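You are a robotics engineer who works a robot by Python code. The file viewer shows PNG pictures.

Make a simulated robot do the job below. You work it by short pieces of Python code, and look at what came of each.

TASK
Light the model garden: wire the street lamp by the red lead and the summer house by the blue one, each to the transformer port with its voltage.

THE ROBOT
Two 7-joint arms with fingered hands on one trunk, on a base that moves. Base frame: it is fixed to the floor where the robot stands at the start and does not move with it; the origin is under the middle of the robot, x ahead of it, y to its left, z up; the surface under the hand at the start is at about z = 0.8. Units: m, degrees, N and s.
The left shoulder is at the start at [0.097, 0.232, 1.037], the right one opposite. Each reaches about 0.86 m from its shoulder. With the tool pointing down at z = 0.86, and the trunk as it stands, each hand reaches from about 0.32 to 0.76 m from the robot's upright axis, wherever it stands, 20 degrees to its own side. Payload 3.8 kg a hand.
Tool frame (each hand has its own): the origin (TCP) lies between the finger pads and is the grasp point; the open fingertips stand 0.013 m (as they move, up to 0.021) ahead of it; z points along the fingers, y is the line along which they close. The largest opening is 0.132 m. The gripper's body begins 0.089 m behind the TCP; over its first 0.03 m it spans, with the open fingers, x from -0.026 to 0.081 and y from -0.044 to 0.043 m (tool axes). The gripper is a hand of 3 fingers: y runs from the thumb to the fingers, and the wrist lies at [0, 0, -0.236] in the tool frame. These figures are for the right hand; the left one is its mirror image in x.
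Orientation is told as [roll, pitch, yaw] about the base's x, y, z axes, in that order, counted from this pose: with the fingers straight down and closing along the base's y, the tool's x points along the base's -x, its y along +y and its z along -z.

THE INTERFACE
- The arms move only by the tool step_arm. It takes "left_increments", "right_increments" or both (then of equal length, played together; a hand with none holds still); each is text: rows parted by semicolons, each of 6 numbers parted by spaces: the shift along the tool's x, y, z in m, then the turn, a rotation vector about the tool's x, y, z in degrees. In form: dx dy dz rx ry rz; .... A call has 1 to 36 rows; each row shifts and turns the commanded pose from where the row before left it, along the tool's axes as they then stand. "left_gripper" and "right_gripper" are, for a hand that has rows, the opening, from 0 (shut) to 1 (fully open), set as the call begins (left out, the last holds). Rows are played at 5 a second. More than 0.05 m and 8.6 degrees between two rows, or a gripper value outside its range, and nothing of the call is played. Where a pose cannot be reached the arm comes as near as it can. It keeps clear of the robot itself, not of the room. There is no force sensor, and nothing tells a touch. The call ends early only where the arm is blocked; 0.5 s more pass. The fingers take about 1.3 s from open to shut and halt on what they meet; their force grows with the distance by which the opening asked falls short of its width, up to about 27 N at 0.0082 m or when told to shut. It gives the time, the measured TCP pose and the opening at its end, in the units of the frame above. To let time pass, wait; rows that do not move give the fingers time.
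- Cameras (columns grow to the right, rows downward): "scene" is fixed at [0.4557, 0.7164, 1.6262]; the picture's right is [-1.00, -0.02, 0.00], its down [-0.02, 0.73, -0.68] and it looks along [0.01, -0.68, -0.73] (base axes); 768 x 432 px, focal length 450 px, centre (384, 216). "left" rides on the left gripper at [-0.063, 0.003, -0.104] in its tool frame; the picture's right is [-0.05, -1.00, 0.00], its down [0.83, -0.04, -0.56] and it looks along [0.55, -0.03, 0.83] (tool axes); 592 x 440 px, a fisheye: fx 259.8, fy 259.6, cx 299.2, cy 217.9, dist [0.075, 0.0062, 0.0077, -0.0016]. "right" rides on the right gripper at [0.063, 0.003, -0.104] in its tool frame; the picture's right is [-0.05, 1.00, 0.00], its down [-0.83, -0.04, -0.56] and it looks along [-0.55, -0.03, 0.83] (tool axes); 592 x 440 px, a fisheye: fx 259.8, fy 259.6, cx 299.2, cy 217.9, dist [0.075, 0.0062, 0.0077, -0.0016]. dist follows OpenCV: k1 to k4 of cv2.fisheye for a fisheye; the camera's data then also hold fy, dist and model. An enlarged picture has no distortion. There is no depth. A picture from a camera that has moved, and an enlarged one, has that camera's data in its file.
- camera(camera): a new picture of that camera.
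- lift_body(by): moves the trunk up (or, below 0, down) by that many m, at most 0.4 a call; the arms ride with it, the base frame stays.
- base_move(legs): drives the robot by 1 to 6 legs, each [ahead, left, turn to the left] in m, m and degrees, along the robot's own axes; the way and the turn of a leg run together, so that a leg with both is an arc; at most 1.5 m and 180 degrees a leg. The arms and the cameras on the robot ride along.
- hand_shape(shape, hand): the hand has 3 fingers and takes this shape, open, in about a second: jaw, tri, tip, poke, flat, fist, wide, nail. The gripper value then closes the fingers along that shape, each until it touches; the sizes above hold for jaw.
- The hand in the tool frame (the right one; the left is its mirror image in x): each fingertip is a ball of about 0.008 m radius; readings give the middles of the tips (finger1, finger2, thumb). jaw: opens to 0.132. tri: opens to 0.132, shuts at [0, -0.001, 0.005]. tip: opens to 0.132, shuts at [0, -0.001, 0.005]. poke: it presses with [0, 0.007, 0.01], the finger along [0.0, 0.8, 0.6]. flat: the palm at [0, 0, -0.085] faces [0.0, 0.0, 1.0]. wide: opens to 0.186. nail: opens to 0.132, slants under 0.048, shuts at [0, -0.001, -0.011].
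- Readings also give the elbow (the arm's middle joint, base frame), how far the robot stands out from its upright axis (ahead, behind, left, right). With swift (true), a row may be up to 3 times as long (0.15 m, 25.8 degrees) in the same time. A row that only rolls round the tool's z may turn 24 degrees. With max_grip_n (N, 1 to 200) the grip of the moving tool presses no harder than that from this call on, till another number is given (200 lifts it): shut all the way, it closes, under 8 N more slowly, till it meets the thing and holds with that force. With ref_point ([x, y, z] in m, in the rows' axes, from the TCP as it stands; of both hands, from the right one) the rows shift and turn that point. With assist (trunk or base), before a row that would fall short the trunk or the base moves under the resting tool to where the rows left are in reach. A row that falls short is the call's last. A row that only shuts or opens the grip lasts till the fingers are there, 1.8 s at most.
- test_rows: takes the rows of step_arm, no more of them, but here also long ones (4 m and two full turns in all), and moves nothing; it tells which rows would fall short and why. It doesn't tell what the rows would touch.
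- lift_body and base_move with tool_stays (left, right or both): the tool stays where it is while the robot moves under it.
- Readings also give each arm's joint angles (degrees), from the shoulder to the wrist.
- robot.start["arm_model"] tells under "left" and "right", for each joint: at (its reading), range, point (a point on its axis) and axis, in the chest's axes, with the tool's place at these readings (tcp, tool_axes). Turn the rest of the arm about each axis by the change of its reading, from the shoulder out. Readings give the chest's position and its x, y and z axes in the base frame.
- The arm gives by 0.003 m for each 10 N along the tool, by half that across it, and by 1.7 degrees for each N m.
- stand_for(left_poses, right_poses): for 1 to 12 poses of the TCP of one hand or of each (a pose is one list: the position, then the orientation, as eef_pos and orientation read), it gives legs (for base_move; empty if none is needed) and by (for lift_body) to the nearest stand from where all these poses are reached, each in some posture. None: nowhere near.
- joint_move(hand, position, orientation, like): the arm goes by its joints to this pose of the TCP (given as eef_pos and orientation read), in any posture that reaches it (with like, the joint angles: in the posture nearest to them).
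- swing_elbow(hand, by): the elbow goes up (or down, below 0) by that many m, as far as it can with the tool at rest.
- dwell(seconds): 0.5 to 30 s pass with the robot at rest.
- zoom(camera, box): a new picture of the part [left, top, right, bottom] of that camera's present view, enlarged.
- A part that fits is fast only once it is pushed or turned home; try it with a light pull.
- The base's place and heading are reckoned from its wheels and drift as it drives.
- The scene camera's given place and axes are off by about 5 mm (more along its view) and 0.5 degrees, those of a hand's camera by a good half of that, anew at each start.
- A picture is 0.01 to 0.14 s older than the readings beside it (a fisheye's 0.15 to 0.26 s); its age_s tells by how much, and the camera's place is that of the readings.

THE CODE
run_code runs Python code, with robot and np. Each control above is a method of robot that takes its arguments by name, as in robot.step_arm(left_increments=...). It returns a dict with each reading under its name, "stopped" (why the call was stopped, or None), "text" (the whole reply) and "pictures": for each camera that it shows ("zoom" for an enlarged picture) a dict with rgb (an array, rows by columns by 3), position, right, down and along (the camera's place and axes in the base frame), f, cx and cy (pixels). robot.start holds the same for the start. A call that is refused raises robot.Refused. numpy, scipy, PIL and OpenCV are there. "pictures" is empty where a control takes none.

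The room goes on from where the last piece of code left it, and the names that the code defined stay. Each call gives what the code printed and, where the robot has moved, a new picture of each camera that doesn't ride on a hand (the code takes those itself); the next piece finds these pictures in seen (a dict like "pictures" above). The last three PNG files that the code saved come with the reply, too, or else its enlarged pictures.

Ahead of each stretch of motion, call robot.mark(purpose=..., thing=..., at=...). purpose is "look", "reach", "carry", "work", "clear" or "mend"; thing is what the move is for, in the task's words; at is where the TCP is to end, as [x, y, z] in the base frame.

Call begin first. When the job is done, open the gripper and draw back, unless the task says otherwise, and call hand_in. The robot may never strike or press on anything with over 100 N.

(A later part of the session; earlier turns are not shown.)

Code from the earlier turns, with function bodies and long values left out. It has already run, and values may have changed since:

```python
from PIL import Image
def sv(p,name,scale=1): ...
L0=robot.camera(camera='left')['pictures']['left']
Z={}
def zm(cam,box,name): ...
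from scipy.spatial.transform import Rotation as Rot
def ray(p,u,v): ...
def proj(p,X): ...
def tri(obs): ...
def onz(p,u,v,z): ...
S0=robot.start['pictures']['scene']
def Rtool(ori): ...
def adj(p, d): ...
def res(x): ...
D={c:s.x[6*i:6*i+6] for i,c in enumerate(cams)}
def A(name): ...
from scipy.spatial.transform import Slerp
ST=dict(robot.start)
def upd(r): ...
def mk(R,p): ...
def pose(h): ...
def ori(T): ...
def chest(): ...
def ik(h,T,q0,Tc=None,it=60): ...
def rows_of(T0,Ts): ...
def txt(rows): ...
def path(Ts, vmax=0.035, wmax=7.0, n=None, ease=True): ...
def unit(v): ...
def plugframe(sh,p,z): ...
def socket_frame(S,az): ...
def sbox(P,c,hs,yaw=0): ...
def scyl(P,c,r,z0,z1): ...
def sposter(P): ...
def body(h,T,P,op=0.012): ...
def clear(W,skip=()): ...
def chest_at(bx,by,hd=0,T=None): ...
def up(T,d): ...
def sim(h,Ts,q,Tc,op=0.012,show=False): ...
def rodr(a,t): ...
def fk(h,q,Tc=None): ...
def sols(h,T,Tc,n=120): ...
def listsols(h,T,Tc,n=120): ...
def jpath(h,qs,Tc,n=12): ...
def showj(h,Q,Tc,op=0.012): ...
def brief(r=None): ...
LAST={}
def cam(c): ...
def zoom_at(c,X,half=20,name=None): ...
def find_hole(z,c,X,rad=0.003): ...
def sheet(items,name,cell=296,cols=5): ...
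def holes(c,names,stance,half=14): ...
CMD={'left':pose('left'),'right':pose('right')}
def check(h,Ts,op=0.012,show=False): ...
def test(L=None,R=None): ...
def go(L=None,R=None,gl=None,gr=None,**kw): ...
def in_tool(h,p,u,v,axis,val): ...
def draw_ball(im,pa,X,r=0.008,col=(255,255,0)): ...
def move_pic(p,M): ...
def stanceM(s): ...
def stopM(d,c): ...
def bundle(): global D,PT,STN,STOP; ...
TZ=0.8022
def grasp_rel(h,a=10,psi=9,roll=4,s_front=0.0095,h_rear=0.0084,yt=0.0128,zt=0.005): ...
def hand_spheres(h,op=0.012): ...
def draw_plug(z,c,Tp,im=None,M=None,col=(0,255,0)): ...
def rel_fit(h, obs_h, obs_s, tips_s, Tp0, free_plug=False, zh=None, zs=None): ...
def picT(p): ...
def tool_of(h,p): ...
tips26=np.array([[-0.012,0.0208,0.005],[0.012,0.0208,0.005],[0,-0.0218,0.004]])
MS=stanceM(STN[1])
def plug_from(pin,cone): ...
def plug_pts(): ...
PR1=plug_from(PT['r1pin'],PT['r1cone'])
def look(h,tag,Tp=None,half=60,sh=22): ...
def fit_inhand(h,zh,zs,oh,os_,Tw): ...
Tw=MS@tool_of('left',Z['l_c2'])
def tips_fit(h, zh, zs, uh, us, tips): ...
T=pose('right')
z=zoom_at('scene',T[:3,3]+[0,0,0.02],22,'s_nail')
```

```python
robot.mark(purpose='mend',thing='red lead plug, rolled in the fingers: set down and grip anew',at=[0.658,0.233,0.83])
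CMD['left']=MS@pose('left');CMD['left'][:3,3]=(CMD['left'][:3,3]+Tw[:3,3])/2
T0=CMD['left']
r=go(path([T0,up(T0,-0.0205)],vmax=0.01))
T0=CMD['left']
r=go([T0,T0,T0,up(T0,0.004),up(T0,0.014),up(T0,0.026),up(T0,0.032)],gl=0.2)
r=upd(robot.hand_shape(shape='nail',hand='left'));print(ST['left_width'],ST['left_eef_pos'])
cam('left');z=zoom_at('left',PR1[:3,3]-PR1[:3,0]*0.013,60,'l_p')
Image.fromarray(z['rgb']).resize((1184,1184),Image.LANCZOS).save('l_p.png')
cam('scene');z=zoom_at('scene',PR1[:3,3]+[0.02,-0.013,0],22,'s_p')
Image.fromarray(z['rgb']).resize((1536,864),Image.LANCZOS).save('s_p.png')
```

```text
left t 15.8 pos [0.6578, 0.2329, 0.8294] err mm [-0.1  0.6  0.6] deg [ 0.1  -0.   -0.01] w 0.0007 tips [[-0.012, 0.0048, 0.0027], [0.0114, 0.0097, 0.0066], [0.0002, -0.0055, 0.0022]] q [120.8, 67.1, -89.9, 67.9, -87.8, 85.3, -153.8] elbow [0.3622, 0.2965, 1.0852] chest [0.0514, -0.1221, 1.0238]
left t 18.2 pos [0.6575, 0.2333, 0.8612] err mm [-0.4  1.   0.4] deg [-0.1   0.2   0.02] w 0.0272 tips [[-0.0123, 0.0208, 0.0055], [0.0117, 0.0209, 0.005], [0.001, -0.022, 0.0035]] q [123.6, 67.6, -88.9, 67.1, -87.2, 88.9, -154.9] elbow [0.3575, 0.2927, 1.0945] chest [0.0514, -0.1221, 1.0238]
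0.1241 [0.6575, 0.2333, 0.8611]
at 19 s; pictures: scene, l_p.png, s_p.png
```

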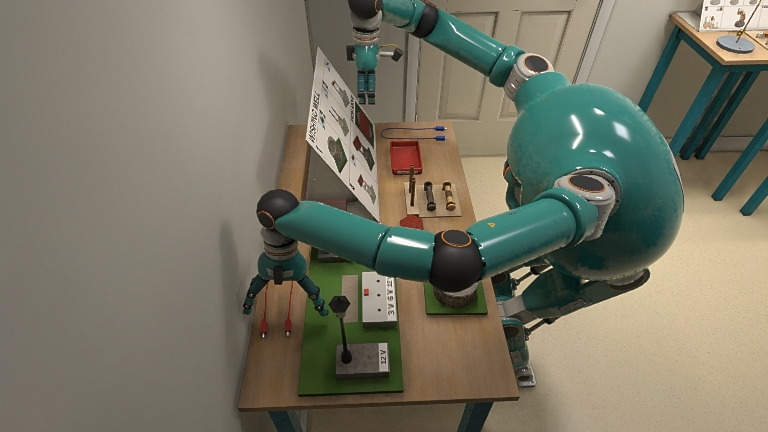

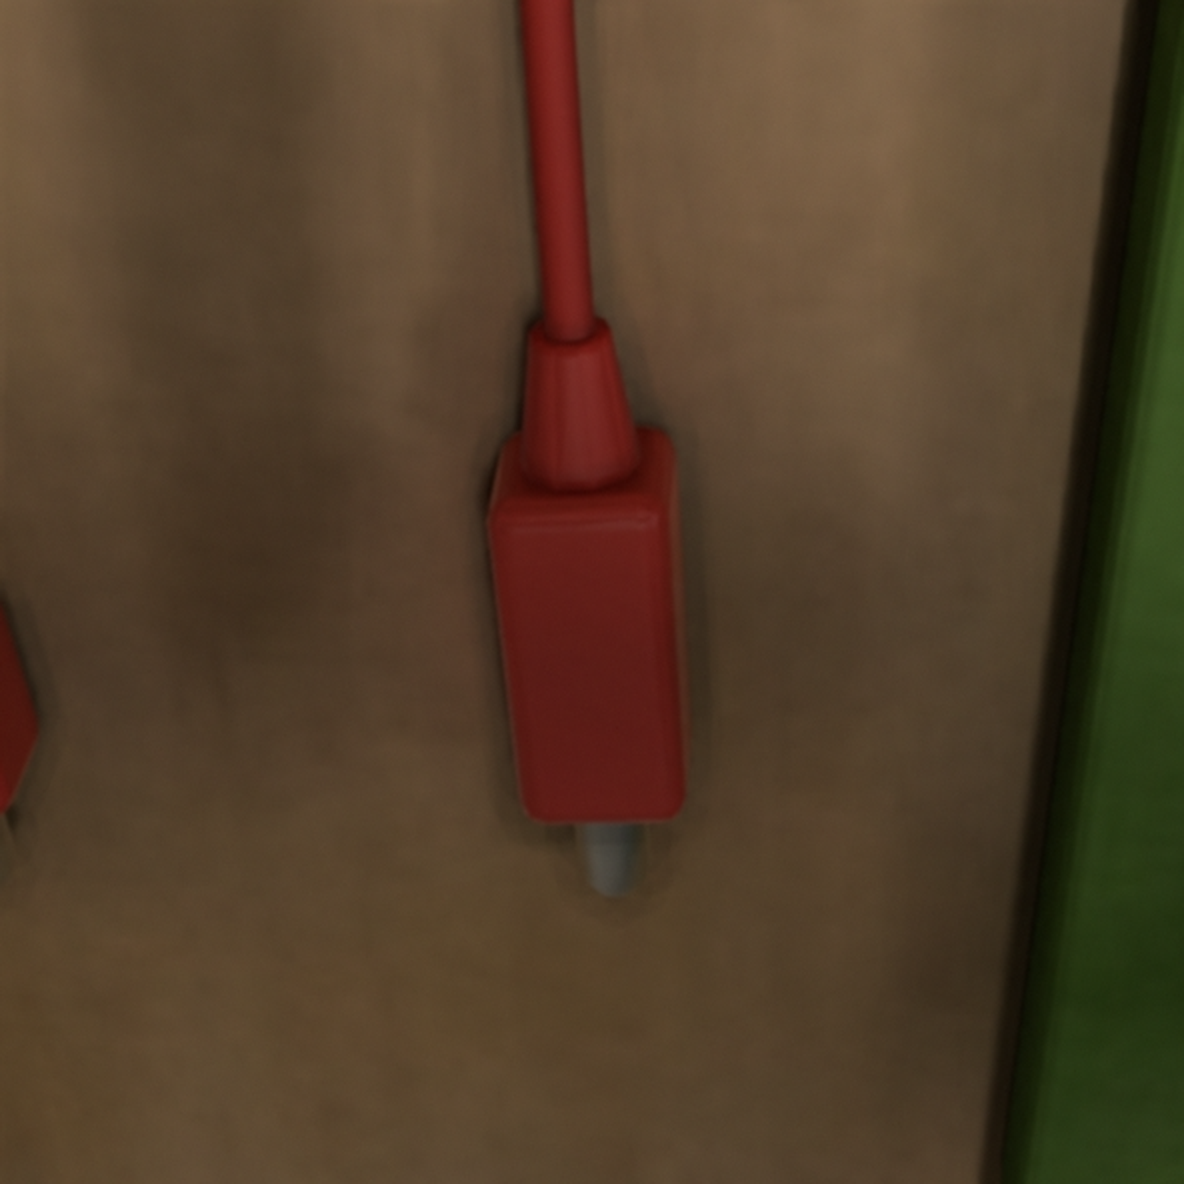

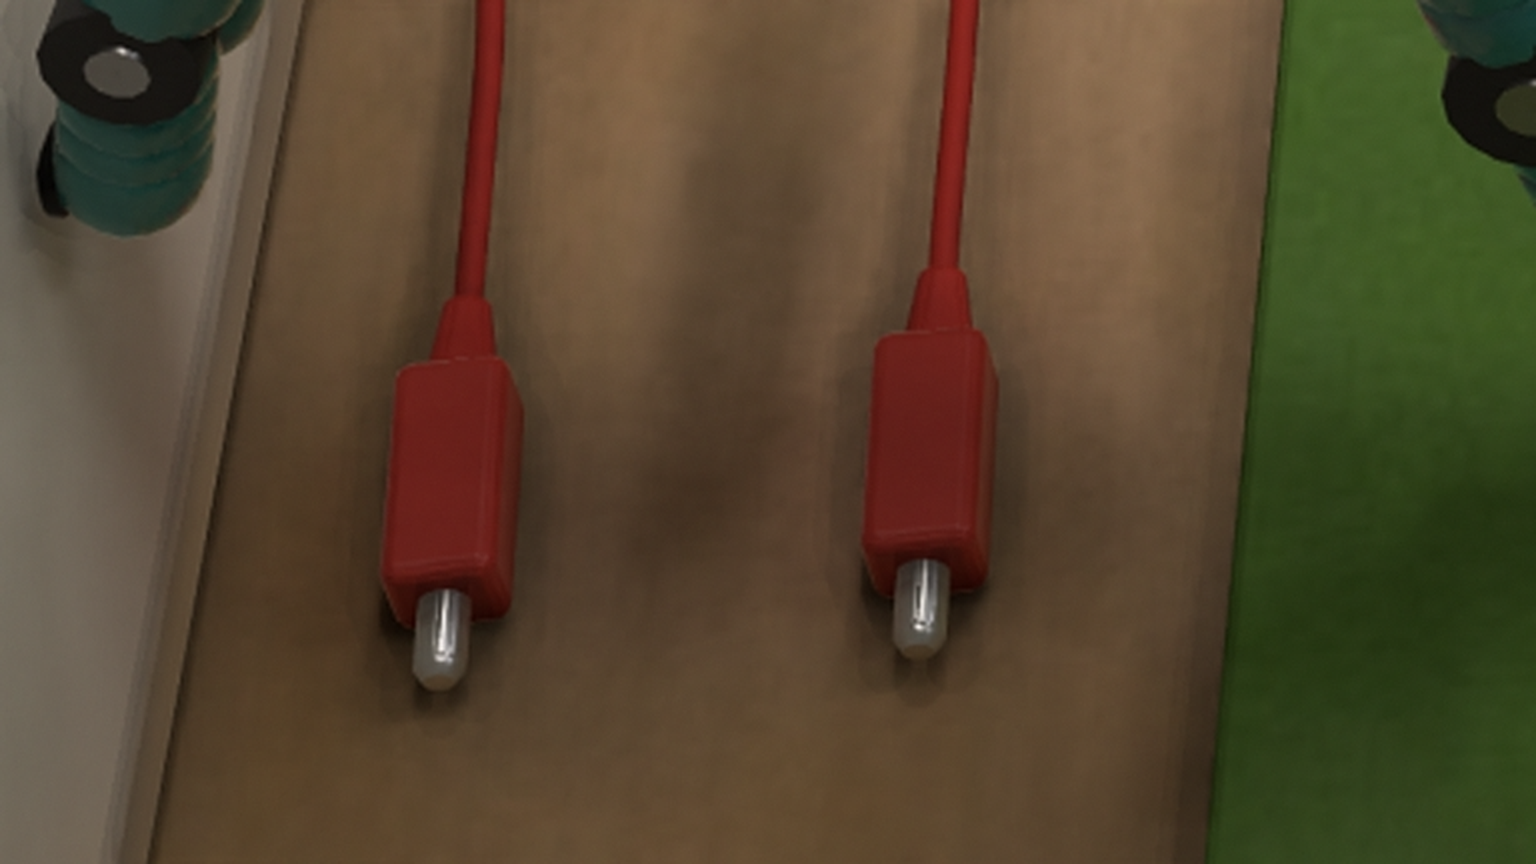

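```python
print(ST['left_fingertips'])
T=pose('left');wall_pt=(T@np.r_[np.array(ST['left_fingertips'][0])+[0,0.0095,0],1])[:3];print('wall at',wall_pt)
Tp_l=MS@tool_of('left',Z['l_p'])
ph=move_pic(adj(Z['l_p'],D['left']),MS);ps=adj(Z['s_p'],D['scene'])
pin=tri([(ph,613/2,862/2),(ps,919/2,631/2)]);cone=tri([(ph,570/2,333/2),(ps,944/2,281/2)]);print(pin,cone)
pin_s=onz(ps,919/2,631/2,0.808);cone_s=onz(ps,944/2,281/2,0.808);print(pin_s,cone_s)
Ra=adj(LAST['right'],D['right']);sv(LAST['right'],'r.png',2)
print('dip',in_tool('right',adj(Z['r_nail'],D['right']),982/2,447/2,0,0.0205),'thumb dip',in_tool('right',adj(Z['r_nail'],D['right']),145/2,574/2,0,0.009))
robot.mark(purpose='mend',thing='red lead plug: grip anew with the nail pinch',at=[0.657,0.235,0.80])
r=go([CMD['left']],gl=0.17)
cam('left');sv(LAST['left'],'l.png',2)
cam('scene');z=zoom_at('scene',pose('left')[:3,3],45,'s_n')
Image.fromarray(z['rgb']).resize((1536,864),Image.LANCZOS).save('s_n.png')
```

```text
[[-0.0118, 0.0715, 0.0052], [0.0122, 0.0714, 0.0062], [0.0003, -0.0726, 0.0051]]
wall at [0.7386 0.2209 0.8596]
(array([0.6559, 0.2626, 0.807 ]), array([0.0006, 0.0006])) (array([0.6605, 0.2207, 0.8058]), array([0.0005, 0.0005]))
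[0.6563 0.2632 0.808 ] [0.6605 0.2221 0.808 ]
dip [ 0.0205  0.0353 -0.0263] thumb dip [ 0.009  -0.0431 -0.023 ]
left t 21.9 pos [0.6575, 0.2333, 0.8611] err mm [-0.4  1.   0.3] deg [-0.1   0.2   0.02] w 0.022 tips [[-0.0123, 0.0175, -0.0109], [0.0121, 0.0192, -0.0107], [-0.0002, -0.0211, -0.0121]] q [123.6, 67.6, -88.9, 67.1, -87.3, 88.9, -154.9] elbow [0.3575, 0.2927, 1.0945] chest [0.0514, -0.1221, 1.0238]
at 22 s; pictures: scene, r.png, l.png, s_n.png
```

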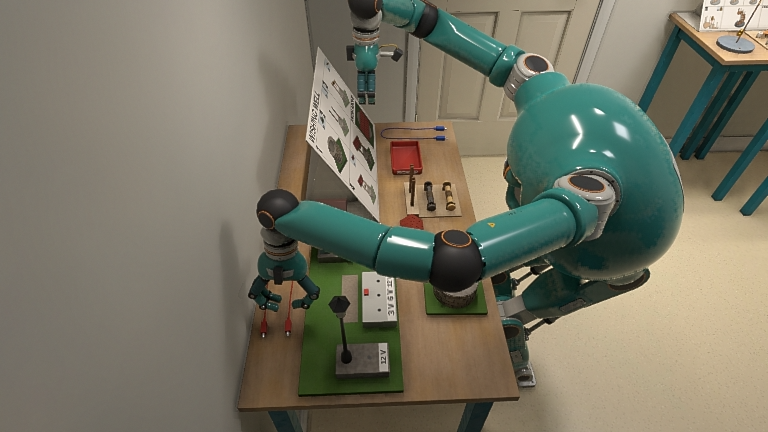

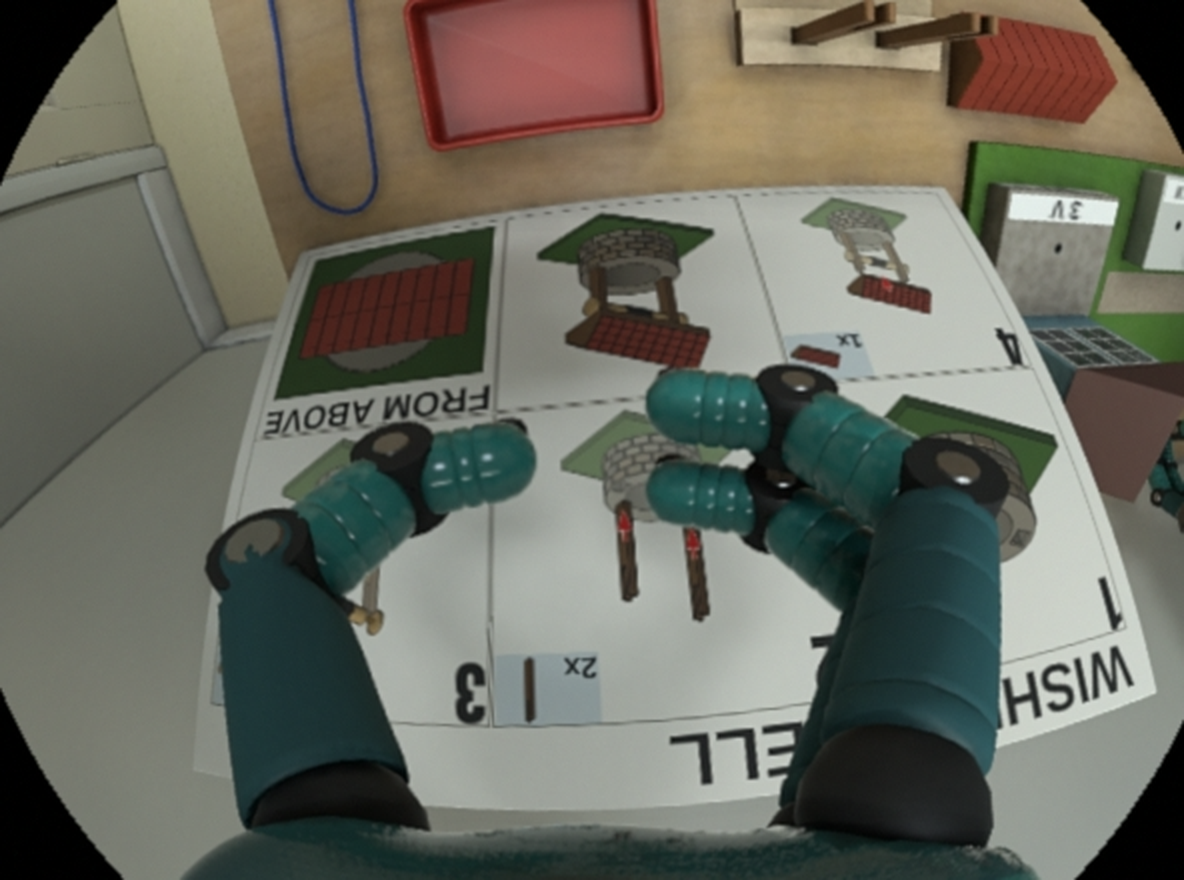

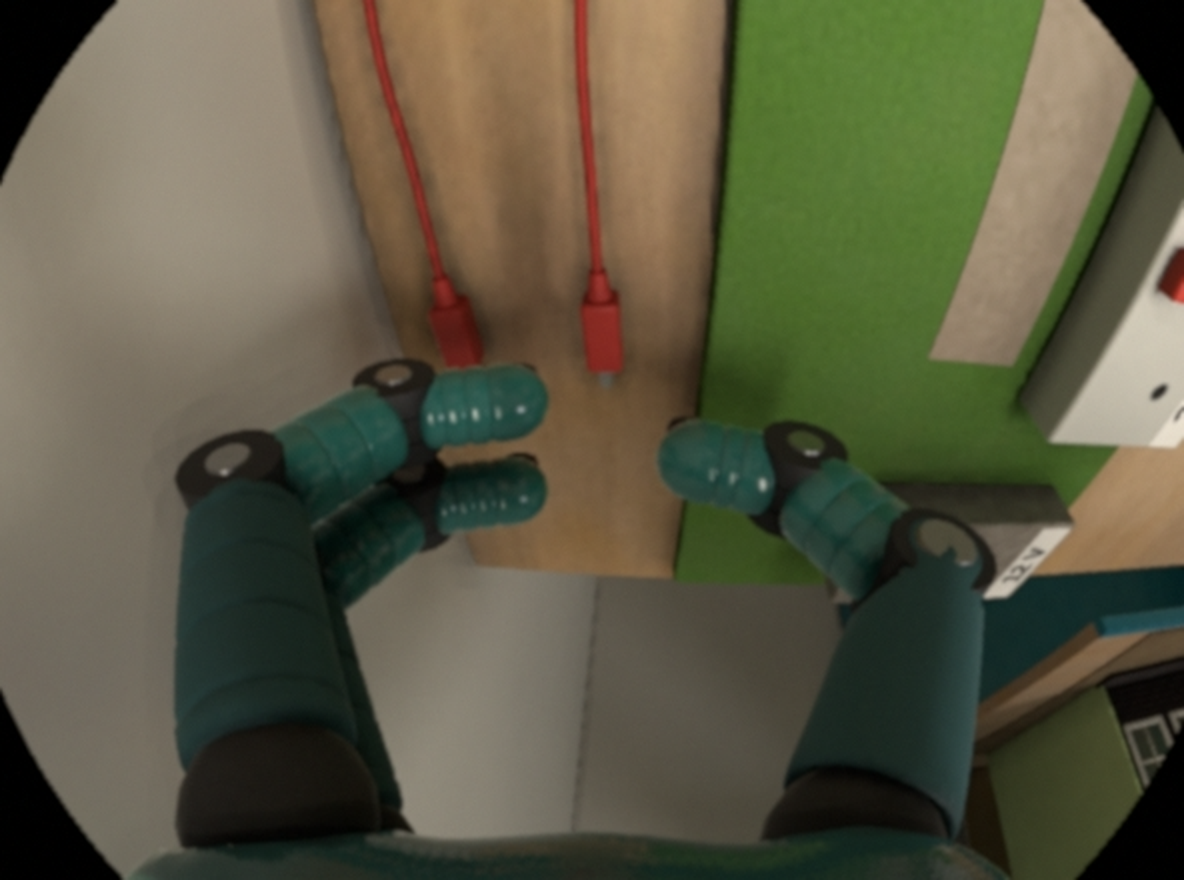

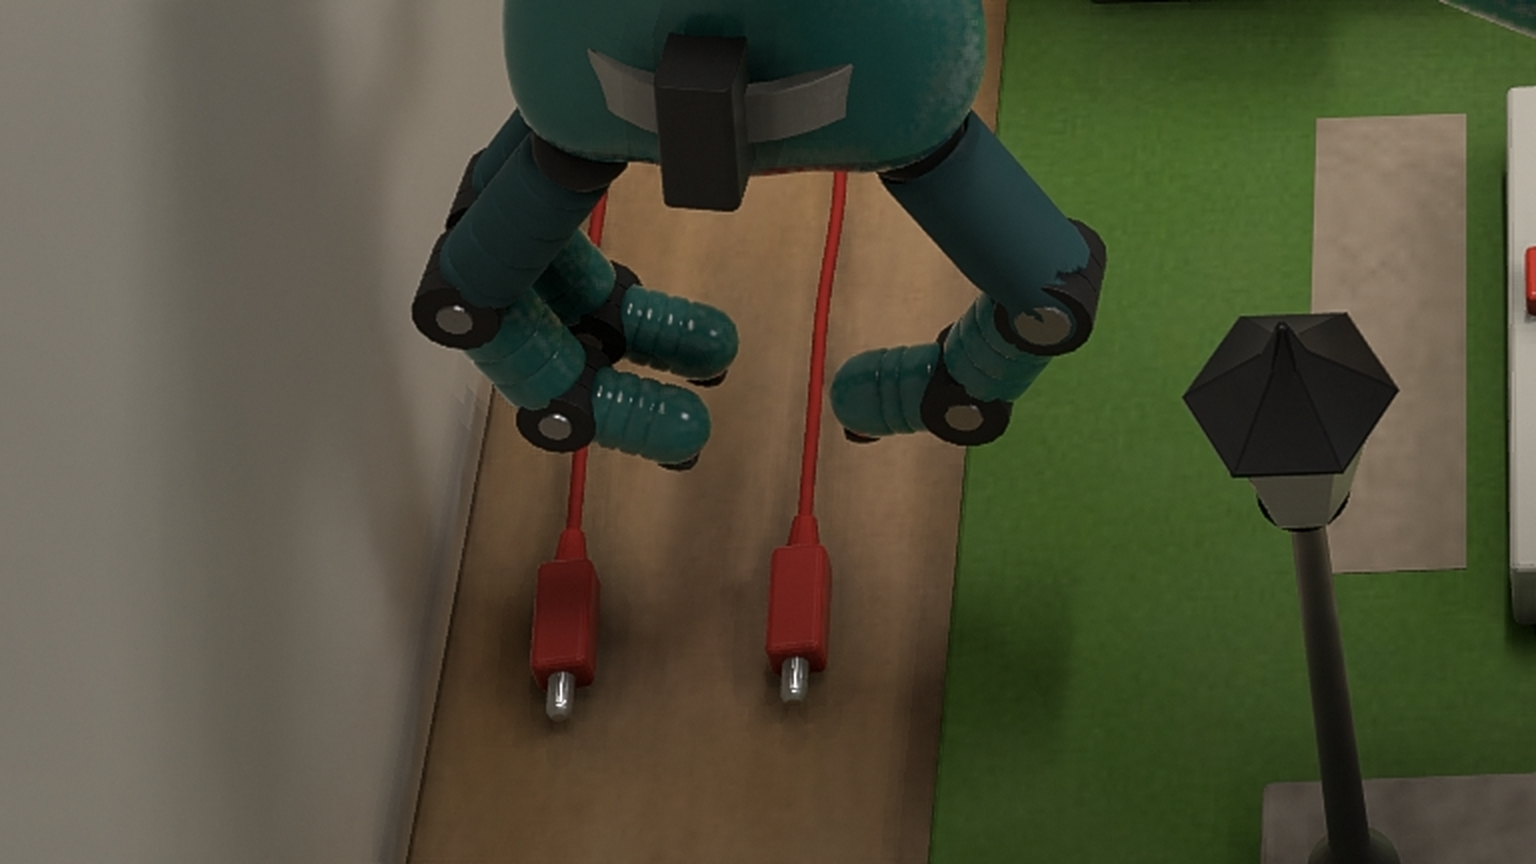

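```python
Tw=MS@pose('left');ps=adj(Z['s_n'],D['scene'])
def in_T(T,p,u,v,axis,val):
    o,d=ray(p,u,v);o=T[:3,:3].T@(o-T[:3,3]);d=T[:3,:3].T@d;return o+d*(val-o[axis])/d[axis]
for n,uv,x in[('f tip',(673,423),0.012),('f dip',(555,426),0.0205),('f pip',(453,318),0.022),('t tip',(872,392),0),('t dip',(964,417),0.0095),('t pip',(1042,324),0.0115),('f nail',(698,462),0.0165),('t nail',(846,436),0.005)]:
    print(n,(in_T(Tw,ps,uv[0]/2,uv[1]/2,0,x)*1000).round(1))
La=adj(LAST['left'],D['left']);Tl=tool_of('left',LAST['left'])
for n,uv,x in[('r tip',(511,402),-0.012),('r dip',(394,373),-0.0205),('r pip',(228,459),-0.022),('t tip',(698,459),0),('t dip',(806,440),-0.0095),('t pip',(944,540),-0.0115)]:
    print(n,(in_T(Tl,La,uv[0]/2,uv[1]/2,0,x)*1000).round(1))
ps2=adj(Z['s_p'],D['scene']);print('mat edge',onz(ps2,1245/2,400/2,0.809),onz(ps2,1213/2,800/2,0.809),'table edge',onz(ps2,235/2,350/2,TZ),onz(ps2,150/2,850/2,TZ))
print('mat z',tri([(adj(S0,D['scene']),404,390),(adj(L0,D['left']),226,177)]))
```

```text
f tip [ 12.   17.4 -13.6]
f dip [ 20.5  38.7 -19.7]
f pip [ 22.   55.7 -50.1]
t tip [  0.  -20.7 -13.8]
t dip [  9.5 -41.3 -18.7]
t pip [ 11.5 -57.9 -49.2]
f nail [16.5 11.7 -7.6]
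t nail [  5.  -16.   -5.6]
r tip [-12.   16.9 -13.1]
r dip [-20.5  38.8 -18.3]
r pip [-22.   55.4 -49.6]
t tip [  0.  -23.3 -13.4]
t dip [ -9.5 -44.3 -18.3]
t pip [-11.5 -59.3 -49.9]
mat edge [0.6262 0.2364 0.809 ] [0.623  0.2822 0.809 ] table edge [0.736  0.2283 0.8022] [0.7319 0.286  0.8022]
mat z (array([0.4223, 0.3727, 0.8111]), array([0.0002, 0.0002]))
at 22 s; pictures: none, as the robot has not moved
```

```python
def grid(z,name,k=2,step=100):
    im=np.ascontiguousarray(np.array(Image.fromarray(z['rgb']).resize((z['rgb'].shape[1]*k,z['rgb'].shape[0]*k),Image.LANCZOS)))
    Image.fromarray(im).save(name)
T=pose('left')
z=zoom_at('left',(T@[0.004,0,0.012,1])[:3],75,'l_n2');grid(z,'l_n2.png')
z=zoom_at('scene',T[:3,3]+[0,0.005,-0.018],26,'s_n2');grid(z,'s_n2.png')
```

```text
at 22 s; pictures: l_n2.png, s_n2.png
```

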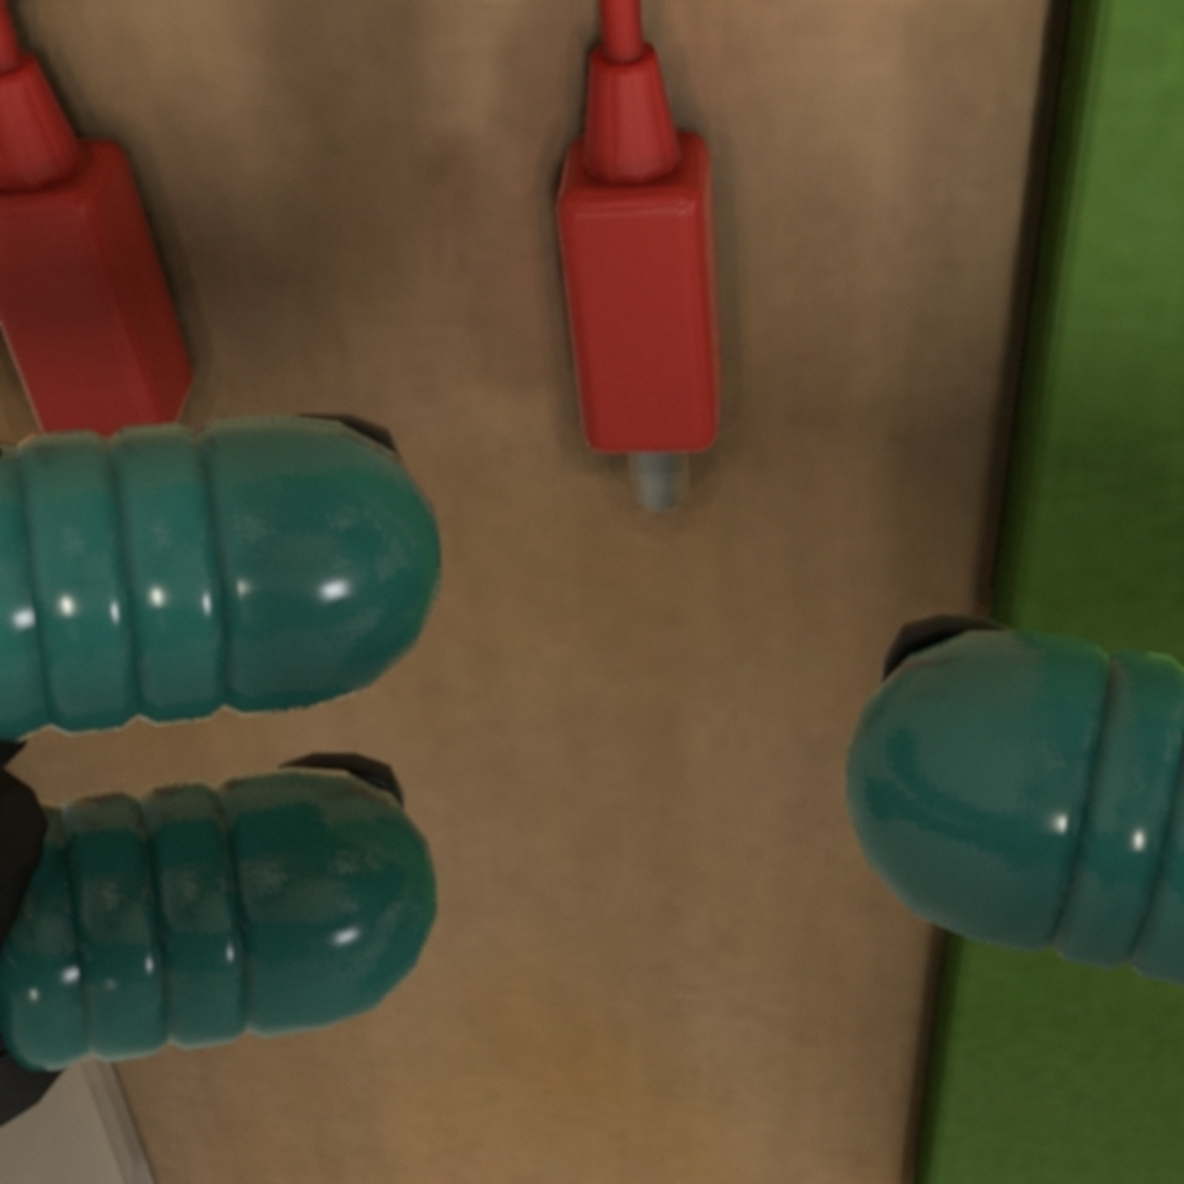

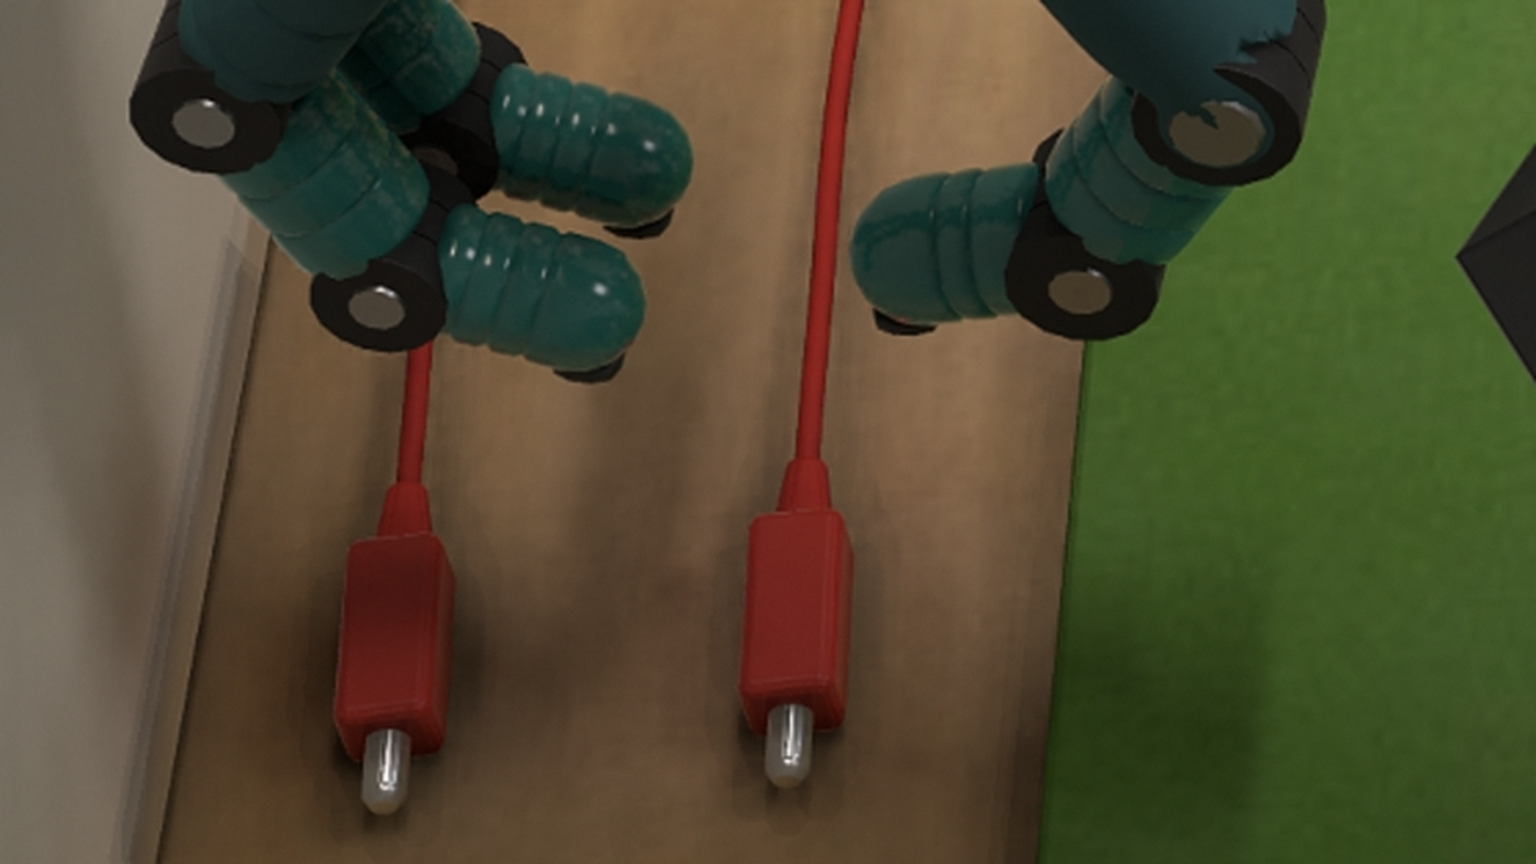

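```python
def tri2(h,zh,zs,uh,us,k=2):
    ph=move_pic(adj(zh,D[h]),MS);ps=adj(zs,D['scene']);out=[]
    for a,b in zip(uh,us):
        X,e=tri([(ph,a[0]/k,a[1]/k),(ps,b[0]/k,b[1]/k)]);out.append(X)
    return np.array(out),MS@tool_of(h,zh)
def to(T,X): return (np.asarray(X)-T[:3,3])@T[:3,:3]
X,Tw=tri2('left',Z['l_n2'],Z['s_n2'],[(296,562),(305,900),(1005,788),(659,483),(623,53)],[(627,160),(578,303),(924,247),(788,765),(807,469)])
tipsV=to(Tw,X[:3]);print(tipsV*1000,X[3:],np.linalg.norm(X[3]-X[4]))
PR1=plug_from(X[3],X[4])
NT={'F':np.array([0.012,0.0125,-0.0130]),'B':np.array([-0.012,0.0115,-0.0130]),'T':np.array([0,-0.0145,-0.0138])}
def grasp_nail(h,a=6,psi=8,roll=-1,s_front=0.0098,h_rear=0.0083,dl=0.0):
    sx=1 if h=='left' else -1
    E=lambda ax,d:Rot.from_euler(ax,d,degrees=True).as_matrix()
    R=E('x',-sx*roll)@E('z',sx*psi)@E('y',a)@(np.eye(3) if sx>0 else np.diag([-1.,-1,1]))
    F,B,Th=[R@(NT[k]*[sx,1,1]) for k in'FBT']
    t=np.array([-s_front-F[0],-(F[1]+Th[1])/2-sx*(0.0005+dl),(0.006-h_rear)-B[2]])
    return mk(R,t),np.array([F+t,Th+t,B+t])*[-1000,1000,-1000]+[0,0,6]
GN,tp=grasp_nail('left',dl=0.0007);print(tp)
Tg=PR1@GN;print(Tg[:3,3],Tw[:3,3],pose('left')[:3,3],ori(Tg))
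```

```text
[[-11.0337  17.526  -11.6646]
 [ 12.6702  17.9657 -12.1806]
 [  0.85   -21.8368 -13.854 ]] [[0.6559 0.2626 0.8069]
 [0.6606 0.2206 0.8058]] 0.0423291643156577
[[  9.8     13.0067  10.733 ]
 [ 17.9433 -15.4067  10.7702]
 [ 33.2971   8.6515   8.3   ]]
[0.6577 0.2366 0.7972] [0.6564 0.2319 0.8612] [0.6575 0.2333 0.8611] [ -0.9955   5.8599 -91.6582]
at 22 s; pictures: none, as the robot has not moved
```

```python
NT={'F':np.array([0.0125,0.012,-0.0122]),'B':np.array([-0.0113,0.011,-0.012]),'T':np.array([0.0005,-0.015,-0.0136])}
GN,tp=grasp_nail('left',dl=0.0005);print(tp)
CMD['left']=mk((Rot.from_matrix([Tw[:3,:3],pose('left')[:3,:3]]).mean()).as_matrix(),Tw[:3,3])
Tg=PR1@GN
Ts=path([CMD['left'],up(Tg,0.022),Tg],vmax=0.012,wmax=2)
r=go(Ts,gl=0.125)
def look(h,tag,pt=(0.008,0,-0.009),half=60,sh=22):
    cam(h);T=pose(h);X=(T@[pt[0]*(1 if h=='left' else -1),pt[1],pt[2],1])[:3];z=zoom_at(h,X,half,h[0]+'_'+tag);grid(z,h[0]+'_'+tag+'.png')
    cam('scene');z=zoom_at('scene',X,sh,'s_'+tag);grid(z,'s_'+tag+'.png')
look('left','n3')
```

```text
[[  9.8     13.2059  10.9115]
 [ 18.0054 -15.2059  11.5455]
 [ 33.0794   8.8781   8.3   ]]
left t 23.9 pos [0.6591, 0.2367, 0.8024] err mm [0.7 0.6 4.3] deg [ 0.05  0.4  -0.  ] w 0.0166 tips [[-0.0121, 0.0162, -0.0116], [0.0116, 0.0154, -0.0114], [-0.0003, -0.017, -0.0137]] q [116.9, 62.7, -87.7, 56.1, -83.0, 87.3, -162.8] elbow [0.376, 0.2794, 1.0578] chest [0.0512, -0.1218, 1.0247]
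at 24 s; pictures: scene, l_n3.png, s_n3.png
```

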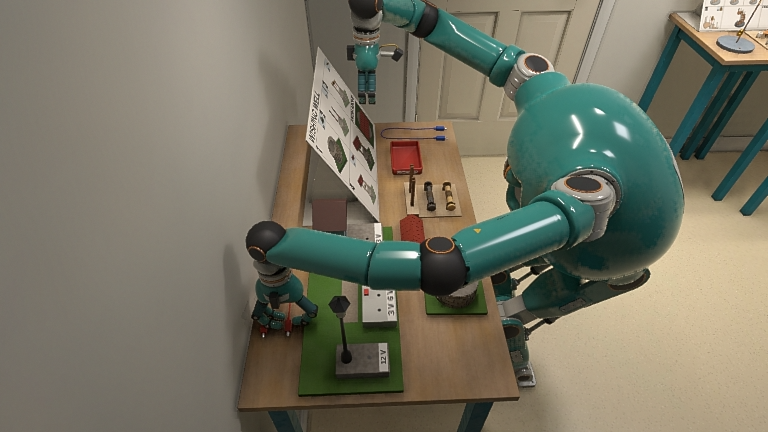

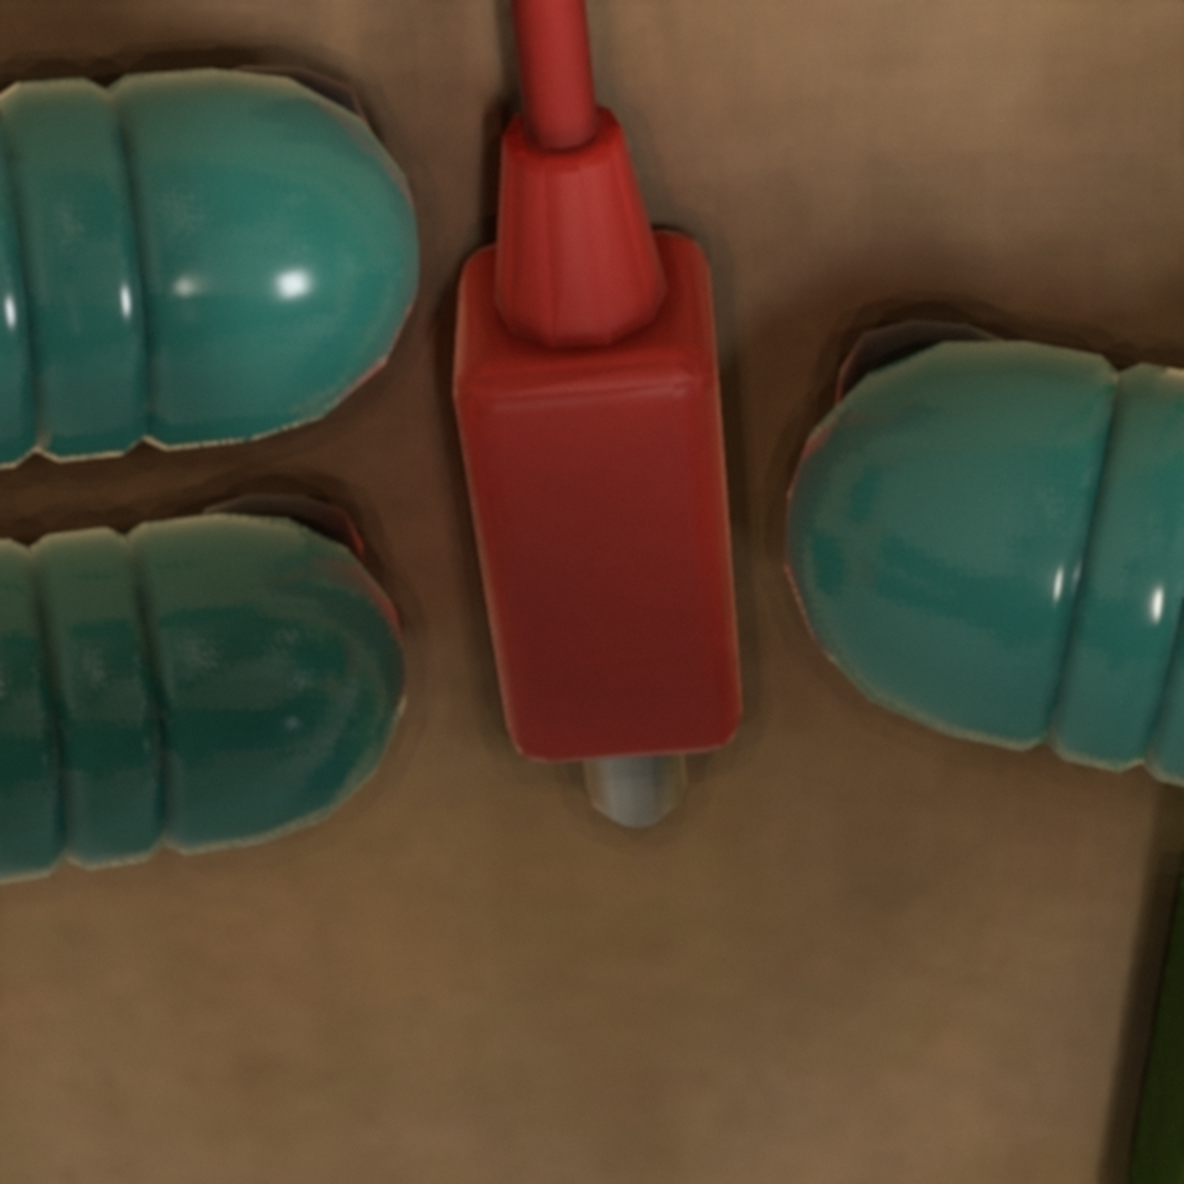

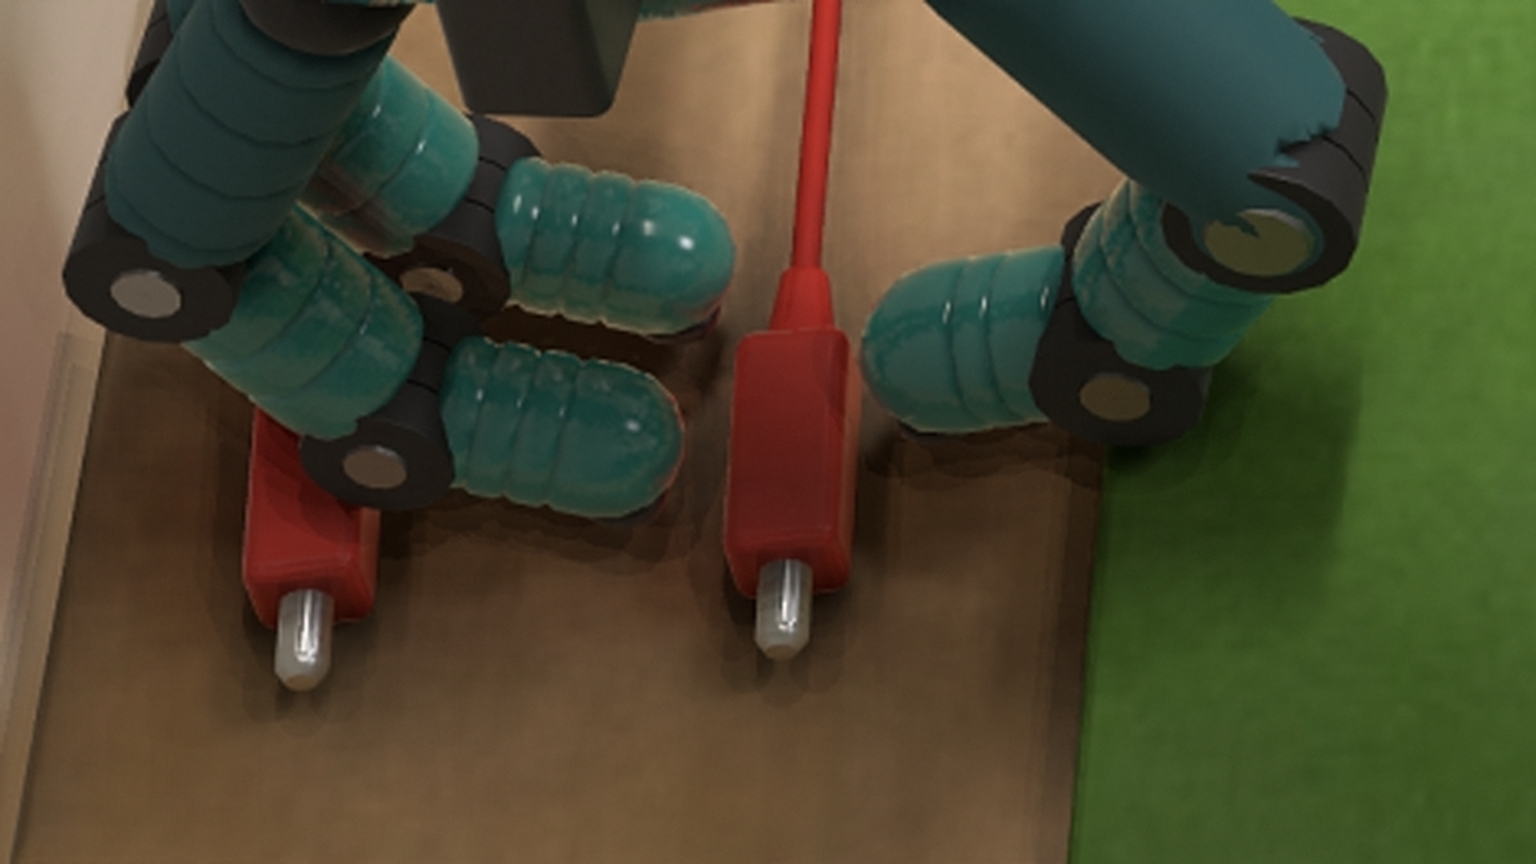

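```python
def report(h,tag,uh,us):
    X,Tw=tri2(h,Z[h[0]+'_'+tag],Z['s_'+tag],uh,us)
    Pp=plugframe((X[3]+X[4])/2+unit(X[3]-X[4])*(0.0343-0.02065),X[3]-X[4],Tw[:3,2]) if False else plug_from(X[3],X[4])
    print('plug',X[3],X[4],np.linalg.norm(X[3]-X[4]));print('tips s,l,h\n',to(Pp,X[:3])*[-1000,1000,-1000]+[0,0,6]);print('tool',to(Tw,X)*1000,Tw[:3,3])
    return X,Tw,Pp
X,Tw,Pp=report('left','n3',[(232,259),(232,682),(988,543),(636,778),(561,140)],[(657,257),(605,440),(948,348),(782,632),(810,280)])
```

```text
plug [0.6565 0.2629 0.8071] [0.6608 0.2212 0.8066] 0.04190458466991503
tips s,l,h
 [[ 34.3967  14.5232  12.7722]
 [ 11.426   18.113   15.1964]
 [ 18.4009 -17.3583  16.5914]]
tool [[-11.8216  15.5383 -12.8559]
 [ 11.5492  16.0113 -12.8611]
 [  0.083  -18.2545 -14.6466]
 [ 26.6567  -4.1944  -1.803 ]
 [-14.6925   1.3392  -5.7541]] [0.6598 0.2364 0.8024]
at 24 s; pictures: none, as the robot has not moved
```

```python
def rot_about(T,axis,deg,c):
    R=rodr(unit(axis),np.radians(deg));c=np.array(c,float);return mk(R,c-R@c)@T
T0=CMD['left']
Tg=up(rot_about(T0,[0,1,0],2.5,[0.617,0.233,0.808]),[-0.0008,0.0012,0.003])
r=go([mk(Slerp([0,1],Rot.from_matrix([T0[:3,:3],Tg[:3,:3]]))(0.6).as_matrix(),T0[:3,3]*0.3+Tg[:3,3]*0.7),Tg,Tg,Tg,Tg],gl=0.0,max_grip_n=5)
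look('left','n4')
```

```text
left t 25.1 pos [0.6575, 0.2385, 0.8027] err mm [0.4 1.2 3.4] deg [ 0.43  0.28 -0.06] w 0.0069 tips [[-0.0122, 0.0099, -0.0105], [0.0119, 0.0104, -0.0111], [0.0003, -0.0141, -0.012]] q [117.0, 60.7, -88.0, 52.5, -82.5, 89.6, -164.7] elbow [0.3798, 0.2707, 1.0581] chest [0.0517, -0.1217, 1.0246]
at 25 s; pictures: scene, l_n4.png, s_n4.png
```

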